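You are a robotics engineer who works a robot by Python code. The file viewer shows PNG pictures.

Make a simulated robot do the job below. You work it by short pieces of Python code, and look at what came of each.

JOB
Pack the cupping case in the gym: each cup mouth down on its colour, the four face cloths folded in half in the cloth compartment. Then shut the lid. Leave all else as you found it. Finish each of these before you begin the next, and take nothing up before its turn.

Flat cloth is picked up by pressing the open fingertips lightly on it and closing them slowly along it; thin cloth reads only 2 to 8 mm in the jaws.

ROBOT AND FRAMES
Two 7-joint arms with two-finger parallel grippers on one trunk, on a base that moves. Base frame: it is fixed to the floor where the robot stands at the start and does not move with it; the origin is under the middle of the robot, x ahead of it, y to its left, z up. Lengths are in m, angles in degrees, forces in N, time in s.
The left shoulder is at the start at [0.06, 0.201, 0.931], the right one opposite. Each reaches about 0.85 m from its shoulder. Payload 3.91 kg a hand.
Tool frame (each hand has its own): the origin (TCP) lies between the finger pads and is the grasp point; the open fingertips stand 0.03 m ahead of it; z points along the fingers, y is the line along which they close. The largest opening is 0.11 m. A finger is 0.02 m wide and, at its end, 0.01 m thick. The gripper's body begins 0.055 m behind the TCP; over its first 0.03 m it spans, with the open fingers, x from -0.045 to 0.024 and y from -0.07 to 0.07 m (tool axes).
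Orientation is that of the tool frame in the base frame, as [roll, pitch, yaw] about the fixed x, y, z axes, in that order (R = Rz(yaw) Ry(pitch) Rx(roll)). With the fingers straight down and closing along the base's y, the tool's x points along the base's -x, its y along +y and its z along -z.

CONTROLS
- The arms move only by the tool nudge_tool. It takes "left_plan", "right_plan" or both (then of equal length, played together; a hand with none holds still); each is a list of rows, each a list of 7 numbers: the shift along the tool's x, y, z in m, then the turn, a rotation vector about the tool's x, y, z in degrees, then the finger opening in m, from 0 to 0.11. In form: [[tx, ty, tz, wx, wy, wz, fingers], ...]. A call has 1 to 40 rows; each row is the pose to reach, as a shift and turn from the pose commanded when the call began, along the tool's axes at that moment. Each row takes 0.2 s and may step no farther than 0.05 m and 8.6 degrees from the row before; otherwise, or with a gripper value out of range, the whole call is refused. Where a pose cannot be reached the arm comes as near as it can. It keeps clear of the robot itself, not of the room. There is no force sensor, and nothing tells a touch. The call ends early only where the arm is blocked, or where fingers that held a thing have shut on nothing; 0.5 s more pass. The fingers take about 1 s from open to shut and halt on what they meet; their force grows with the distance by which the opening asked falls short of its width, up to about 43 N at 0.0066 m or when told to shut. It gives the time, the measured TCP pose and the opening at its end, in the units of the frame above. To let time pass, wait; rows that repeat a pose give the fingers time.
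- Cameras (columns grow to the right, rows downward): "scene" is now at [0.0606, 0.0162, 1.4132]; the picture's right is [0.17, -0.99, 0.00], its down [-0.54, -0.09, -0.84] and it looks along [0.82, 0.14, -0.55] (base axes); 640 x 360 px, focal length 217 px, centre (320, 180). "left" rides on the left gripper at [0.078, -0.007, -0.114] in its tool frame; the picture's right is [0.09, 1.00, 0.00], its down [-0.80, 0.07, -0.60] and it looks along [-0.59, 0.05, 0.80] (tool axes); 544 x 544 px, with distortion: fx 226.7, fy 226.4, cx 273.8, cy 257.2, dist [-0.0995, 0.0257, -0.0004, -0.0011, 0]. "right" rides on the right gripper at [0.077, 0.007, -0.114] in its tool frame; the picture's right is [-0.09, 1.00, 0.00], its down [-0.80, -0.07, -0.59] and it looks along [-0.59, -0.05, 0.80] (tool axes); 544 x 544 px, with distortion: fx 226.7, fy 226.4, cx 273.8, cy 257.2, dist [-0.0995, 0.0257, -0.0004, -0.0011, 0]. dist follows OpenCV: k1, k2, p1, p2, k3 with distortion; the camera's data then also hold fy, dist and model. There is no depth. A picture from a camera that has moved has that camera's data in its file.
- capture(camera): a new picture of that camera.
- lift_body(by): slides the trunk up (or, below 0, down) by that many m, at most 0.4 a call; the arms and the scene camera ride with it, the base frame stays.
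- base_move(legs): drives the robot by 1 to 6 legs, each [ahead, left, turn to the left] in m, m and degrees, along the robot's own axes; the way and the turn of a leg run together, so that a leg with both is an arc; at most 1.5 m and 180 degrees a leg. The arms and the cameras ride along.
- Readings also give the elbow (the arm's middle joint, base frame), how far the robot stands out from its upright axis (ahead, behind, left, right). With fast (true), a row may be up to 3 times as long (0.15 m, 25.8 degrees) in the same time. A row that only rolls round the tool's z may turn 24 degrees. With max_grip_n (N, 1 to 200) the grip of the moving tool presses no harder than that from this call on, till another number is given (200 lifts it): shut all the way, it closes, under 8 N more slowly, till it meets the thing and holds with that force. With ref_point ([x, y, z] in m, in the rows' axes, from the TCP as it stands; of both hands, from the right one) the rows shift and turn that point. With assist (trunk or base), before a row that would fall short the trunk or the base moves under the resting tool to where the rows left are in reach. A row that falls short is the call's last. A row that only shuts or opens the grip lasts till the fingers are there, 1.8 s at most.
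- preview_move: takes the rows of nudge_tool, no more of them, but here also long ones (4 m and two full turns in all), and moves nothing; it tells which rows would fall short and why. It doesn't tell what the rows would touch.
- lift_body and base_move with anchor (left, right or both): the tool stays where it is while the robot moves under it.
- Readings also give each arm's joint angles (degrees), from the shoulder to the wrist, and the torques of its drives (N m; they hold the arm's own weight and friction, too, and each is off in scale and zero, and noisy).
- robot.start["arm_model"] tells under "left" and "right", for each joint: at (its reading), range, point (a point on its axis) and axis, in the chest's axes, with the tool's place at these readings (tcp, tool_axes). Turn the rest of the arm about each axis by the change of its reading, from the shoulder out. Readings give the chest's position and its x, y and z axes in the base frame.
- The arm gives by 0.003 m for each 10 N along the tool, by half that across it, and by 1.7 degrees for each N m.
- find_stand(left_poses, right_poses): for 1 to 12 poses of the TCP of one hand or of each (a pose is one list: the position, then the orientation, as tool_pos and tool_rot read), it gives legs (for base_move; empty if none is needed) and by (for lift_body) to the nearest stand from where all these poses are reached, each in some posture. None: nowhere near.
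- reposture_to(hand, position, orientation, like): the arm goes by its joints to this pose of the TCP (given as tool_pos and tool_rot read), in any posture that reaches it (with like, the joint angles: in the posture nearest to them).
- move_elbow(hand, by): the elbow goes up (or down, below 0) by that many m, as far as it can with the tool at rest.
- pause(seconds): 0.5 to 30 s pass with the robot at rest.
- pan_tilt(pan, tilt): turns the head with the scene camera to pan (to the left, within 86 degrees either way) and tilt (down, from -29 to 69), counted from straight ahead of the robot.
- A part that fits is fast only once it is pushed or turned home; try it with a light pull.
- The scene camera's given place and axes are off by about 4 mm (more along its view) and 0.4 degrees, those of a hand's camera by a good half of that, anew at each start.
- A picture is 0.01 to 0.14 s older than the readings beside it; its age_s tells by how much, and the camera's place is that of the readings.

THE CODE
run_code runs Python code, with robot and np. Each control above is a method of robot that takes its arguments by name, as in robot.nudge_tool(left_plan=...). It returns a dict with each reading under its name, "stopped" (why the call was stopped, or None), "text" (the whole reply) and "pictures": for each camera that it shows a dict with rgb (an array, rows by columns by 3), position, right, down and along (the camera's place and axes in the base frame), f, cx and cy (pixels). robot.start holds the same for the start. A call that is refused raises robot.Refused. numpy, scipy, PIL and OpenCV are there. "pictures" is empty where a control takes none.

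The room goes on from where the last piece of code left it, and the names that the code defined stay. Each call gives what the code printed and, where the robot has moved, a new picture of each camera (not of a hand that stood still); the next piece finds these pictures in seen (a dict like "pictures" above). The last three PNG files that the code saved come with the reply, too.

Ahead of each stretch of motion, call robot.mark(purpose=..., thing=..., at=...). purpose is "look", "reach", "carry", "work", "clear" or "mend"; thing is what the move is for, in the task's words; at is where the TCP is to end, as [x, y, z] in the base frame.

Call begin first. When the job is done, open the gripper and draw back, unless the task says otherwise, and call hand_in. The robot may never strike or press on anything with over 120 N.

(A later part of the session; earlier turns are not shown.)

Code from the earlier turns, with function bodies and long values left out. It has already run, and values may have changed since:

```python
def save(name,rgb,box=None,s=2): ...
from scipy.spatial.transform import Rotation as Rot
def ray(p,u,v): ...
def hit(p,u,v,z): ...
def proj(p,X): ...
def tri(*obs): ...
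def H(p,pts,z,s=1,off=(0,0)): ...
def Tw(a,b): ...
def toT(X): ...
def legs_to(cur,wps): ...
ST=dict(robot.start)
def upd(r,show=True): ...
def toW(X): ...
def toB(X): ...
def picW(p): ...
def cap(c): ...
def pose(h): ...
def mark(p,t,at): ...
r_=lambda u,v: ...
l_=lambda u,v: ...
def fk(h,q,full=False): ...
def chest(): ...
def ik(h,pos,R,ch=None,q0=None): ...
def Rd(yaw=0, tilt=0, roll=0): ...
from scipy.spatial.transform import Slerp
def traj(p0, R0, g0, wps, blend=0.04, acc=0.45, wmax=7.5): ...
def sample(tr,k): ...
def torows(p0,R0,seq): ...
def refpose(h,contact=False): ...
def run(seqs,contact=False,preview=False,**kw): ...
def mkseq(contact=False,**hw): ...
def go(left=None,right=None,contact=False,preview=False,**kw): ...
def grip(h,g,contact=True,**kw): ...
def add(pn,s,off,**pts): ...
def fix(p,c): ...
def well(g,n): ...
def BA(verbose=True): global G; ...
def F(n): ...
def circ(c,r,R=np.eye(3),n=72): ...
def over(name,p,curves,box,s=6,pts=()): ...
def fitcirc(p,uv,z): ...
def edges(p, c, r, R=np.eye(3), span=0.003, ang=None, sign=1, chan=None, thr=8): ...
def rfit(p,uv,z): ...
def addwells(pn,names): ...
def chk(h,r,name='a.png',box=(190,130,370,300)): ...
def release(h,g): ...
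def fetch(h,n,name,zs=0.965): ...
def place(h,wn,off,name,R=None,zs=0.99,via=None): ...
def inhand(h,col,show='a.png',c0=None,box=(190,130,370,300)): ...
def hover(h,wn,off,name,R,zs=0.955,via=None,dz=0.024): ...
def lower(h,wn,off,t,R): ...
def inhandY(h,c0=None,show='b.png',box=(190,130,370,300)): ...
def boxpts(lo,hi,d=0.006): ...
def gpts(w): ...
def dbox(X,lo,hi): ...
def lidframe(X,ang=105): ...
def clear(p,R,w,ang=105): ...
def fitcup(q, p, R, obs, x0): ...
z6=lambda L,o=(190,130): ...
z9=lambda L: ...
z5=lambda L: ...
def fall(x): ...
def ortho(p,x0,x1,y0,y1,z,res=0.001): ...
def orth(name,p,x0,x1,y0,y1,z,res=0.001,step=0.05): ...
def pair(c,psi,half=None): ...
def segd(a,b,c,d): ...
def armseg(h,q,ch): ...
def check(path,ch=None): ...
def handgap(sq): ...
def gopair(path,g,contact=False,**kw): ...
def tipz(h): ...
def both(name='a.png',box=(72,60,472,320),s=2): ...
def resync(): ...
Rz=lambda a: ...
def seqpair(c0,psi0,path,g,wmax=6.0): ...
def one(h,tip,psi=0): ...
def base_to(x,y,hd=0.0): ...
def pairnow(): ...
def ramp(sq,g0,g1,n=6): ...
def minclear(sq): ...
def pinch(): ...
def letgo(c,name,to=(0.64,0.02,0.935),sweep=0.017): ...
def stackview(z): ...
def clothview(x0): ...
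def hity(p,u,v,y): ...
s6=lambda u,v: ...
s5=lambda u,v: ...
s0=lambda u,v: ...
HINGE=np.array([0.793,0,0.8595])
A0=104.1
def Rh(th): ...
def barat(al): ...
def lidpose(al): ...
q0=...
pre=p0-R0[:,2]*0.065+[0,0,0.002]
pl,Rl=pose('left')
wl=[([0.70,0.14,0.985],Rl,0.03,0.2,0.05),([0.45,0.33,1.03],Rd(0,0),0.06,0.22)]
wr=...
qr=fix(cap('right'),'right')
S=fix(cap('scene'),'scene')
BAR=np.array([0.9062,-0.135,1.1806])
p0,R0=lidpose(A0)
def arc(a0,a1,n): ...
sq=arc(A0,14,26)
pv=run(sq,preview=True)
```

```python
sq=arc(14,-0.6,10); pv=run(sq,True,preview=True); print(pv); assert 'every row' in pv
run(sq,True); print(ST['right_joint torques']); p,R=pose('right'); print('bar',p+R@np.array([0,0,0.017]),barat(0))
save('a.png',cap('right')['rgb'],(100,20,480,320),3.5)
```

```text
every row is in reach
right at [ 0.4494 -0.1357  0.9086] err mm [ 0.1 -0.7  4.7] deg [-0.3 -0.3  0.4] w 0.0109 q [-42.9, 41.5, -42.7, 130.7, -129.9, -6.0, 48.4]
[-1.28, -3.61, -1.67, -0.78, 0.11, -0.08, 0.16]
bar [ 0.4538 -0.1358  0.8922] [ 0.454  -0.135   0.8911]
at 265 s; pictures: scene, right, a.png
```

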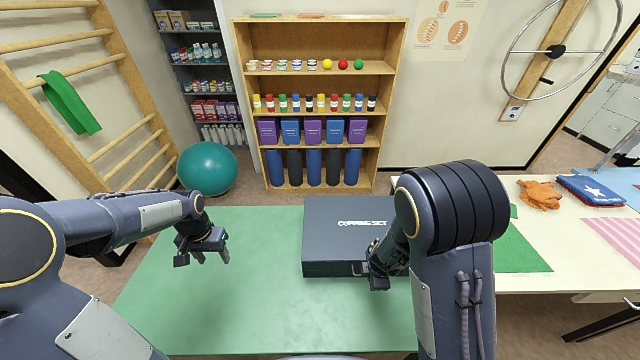

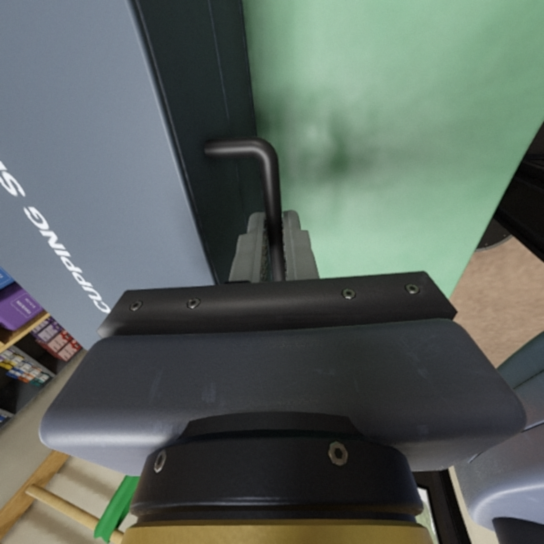

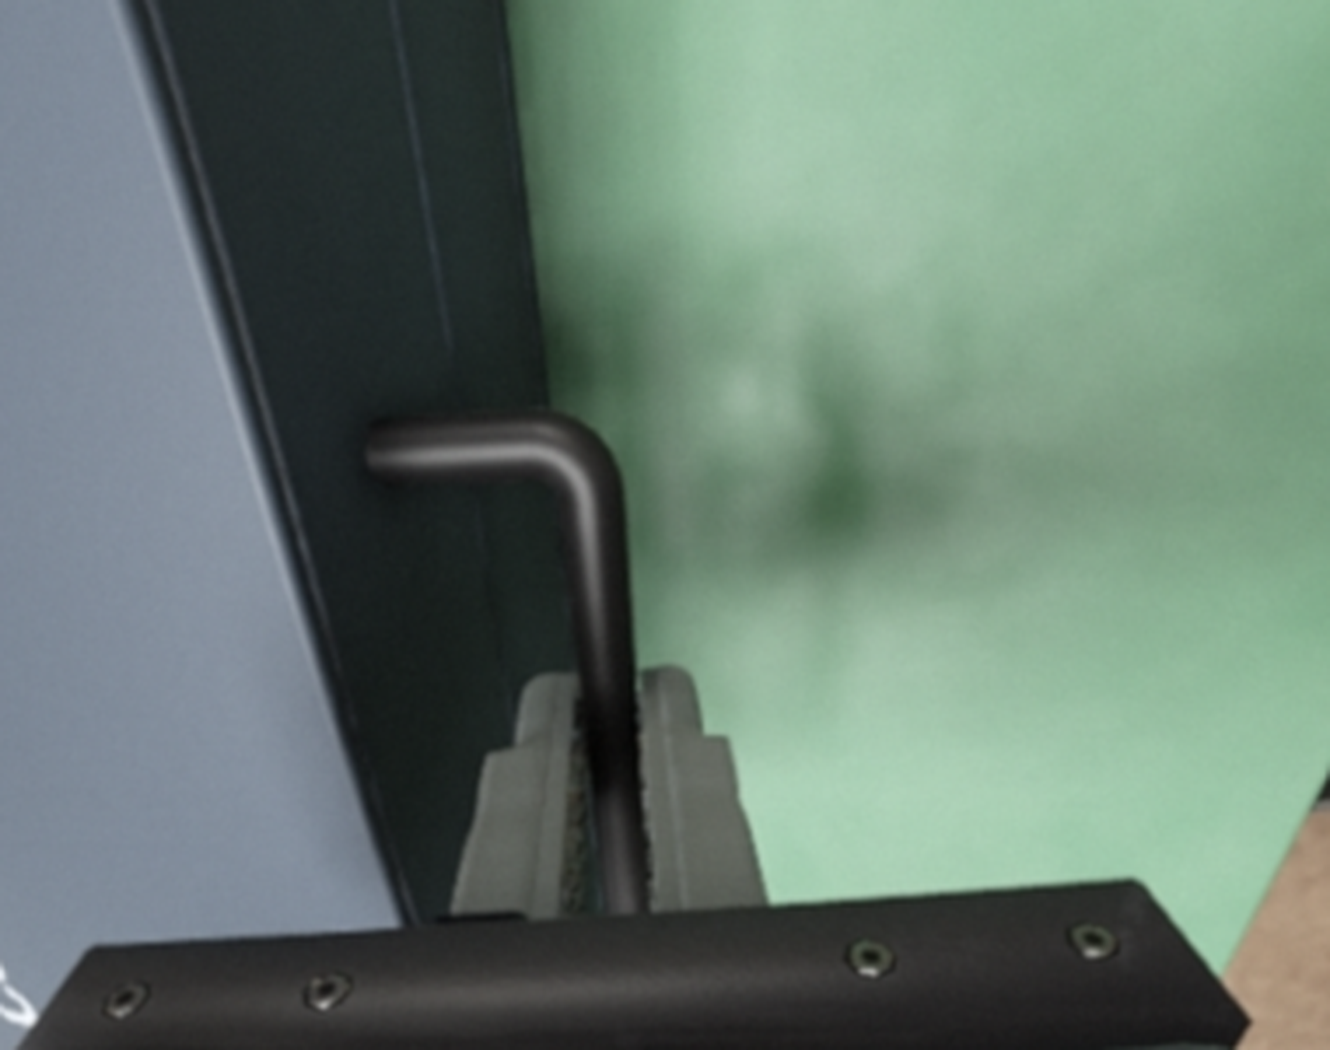

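```python
p,R=pose('right')
mark("clear","the lid",[0.38,-0.30,1.04])
run({'right':[(p,R,0.027)]},True,max_grip_n=200)
go(right=[(p-R[:,2]*0.07,R,0.027,0.1,0.02),([0.39,-0.30,1.04],Rh(82),0.08,0.2)])
S=fix(cap('scene'),'scene')
fr=lambda z:np.array([[0.49,0.088,z],[0.49,-0.357,z]])
over('a.png',S,[np.array([[0.49,0.088,0.921],[0.49,-0.357,0.921],[0.79,-0.357,0.921],[0.79,0.089,0.921],[0.49,0.088,0.921]]),fr(0.802)],(285,180,460,295),8)
save('b.png',cap('left')['rgb'],(0,120,200,400),4)
```

```text
right at [ 0.449  -0.1358  0.9087] err mm [-0.3 -0.1  0.1] deg [0. 0. 0.] w 0.0269 q [-43.5, 41.5, -43.2, 130.8, -129.8, -6.2, 48.4]
right at [ 0.3901 -0.3007  1.0402] err mm [ 0.1 -0.7  0.2] deg [ 0.1 -0.4  0.2] w 0.0797 q [-63.0, 38.2, -107.3, 125.0, -143.9, -51.1, 27.1]
at 269 s; pictures: scene, right, a.png, b.png
```

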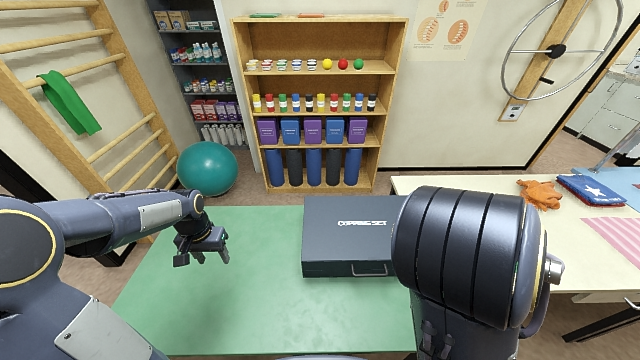

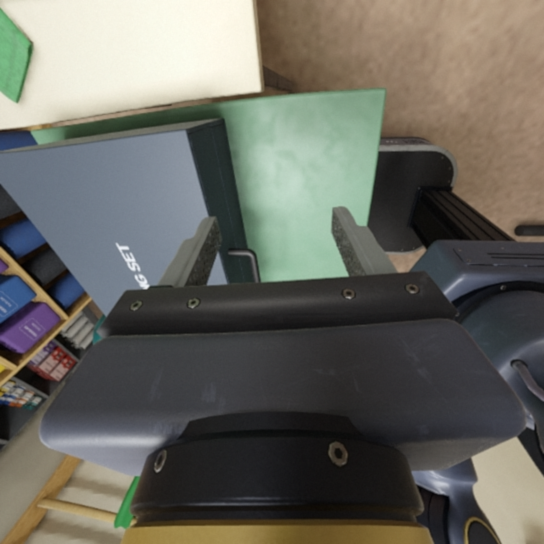

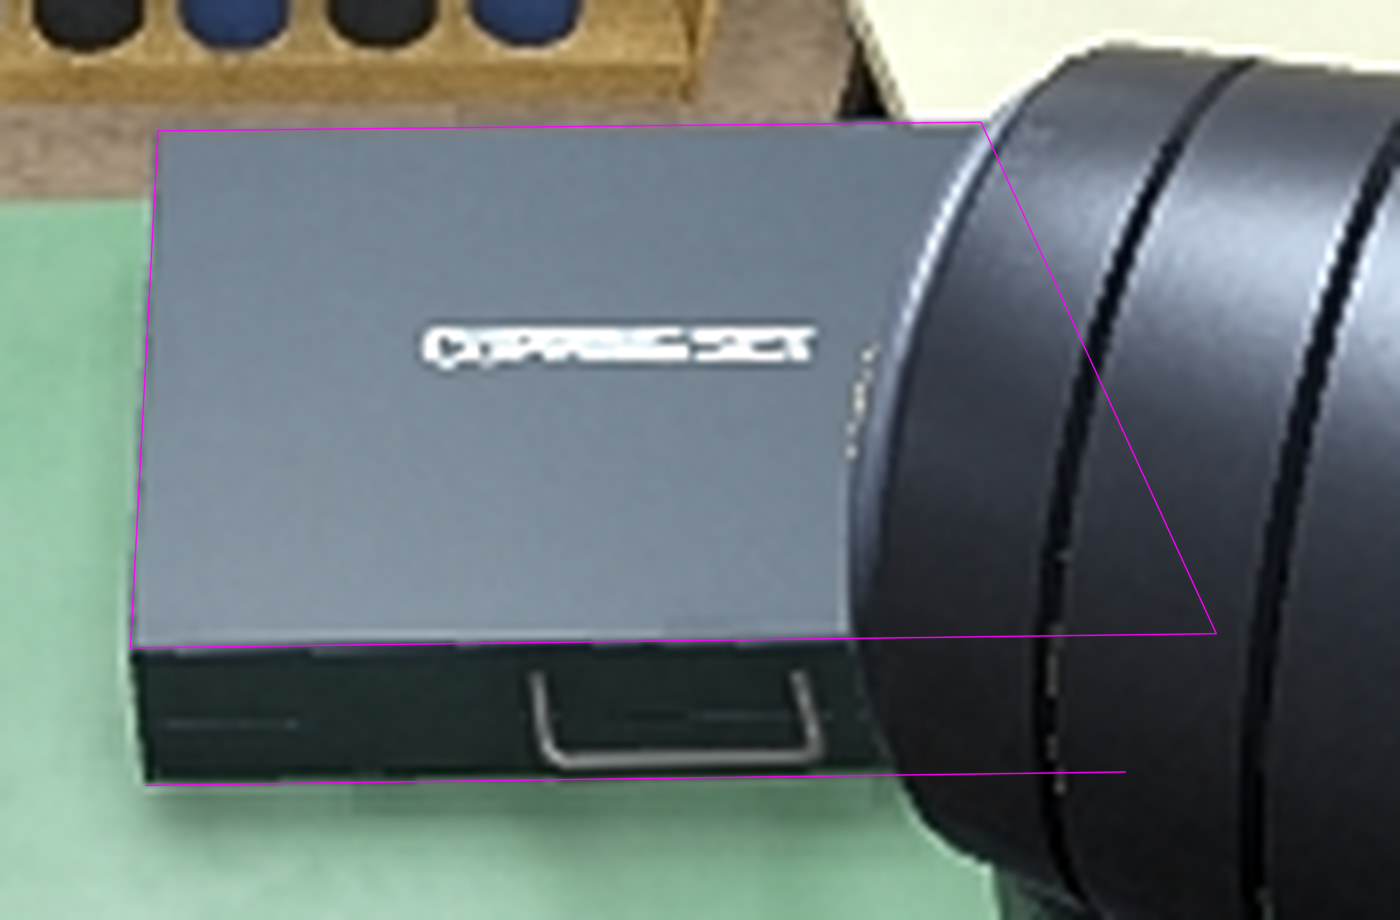

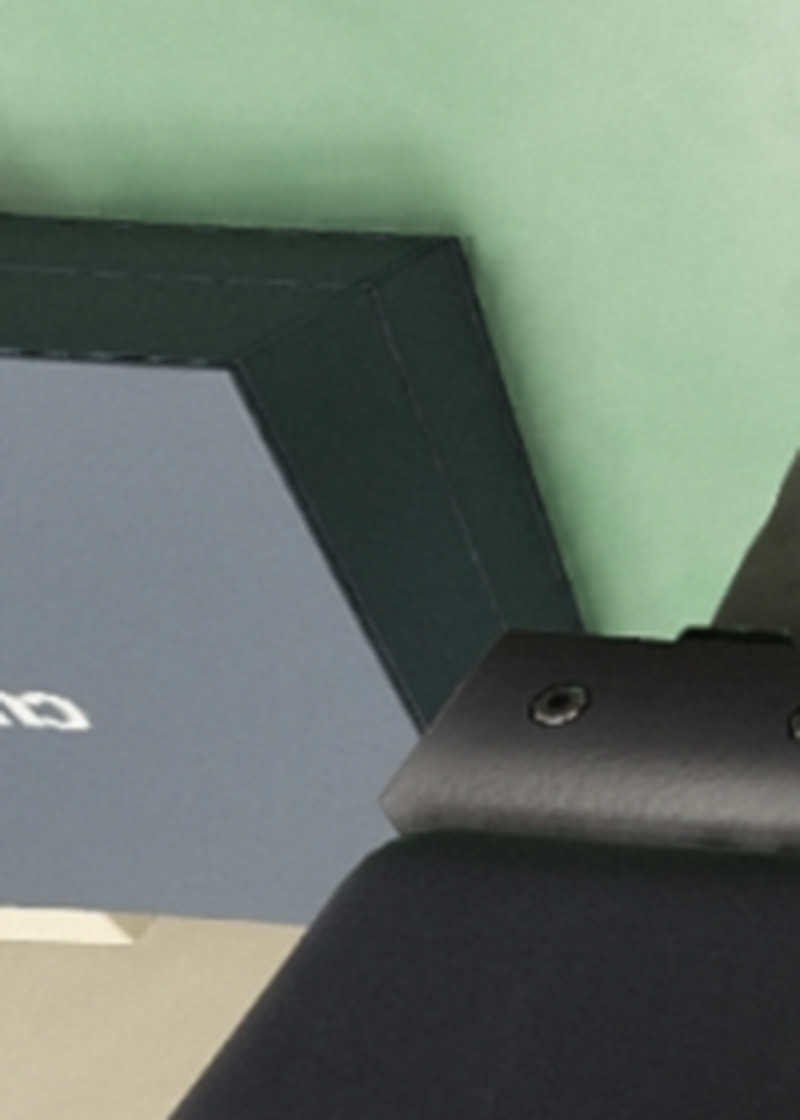

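Request:
hand_in()

```text
Handed in.
```

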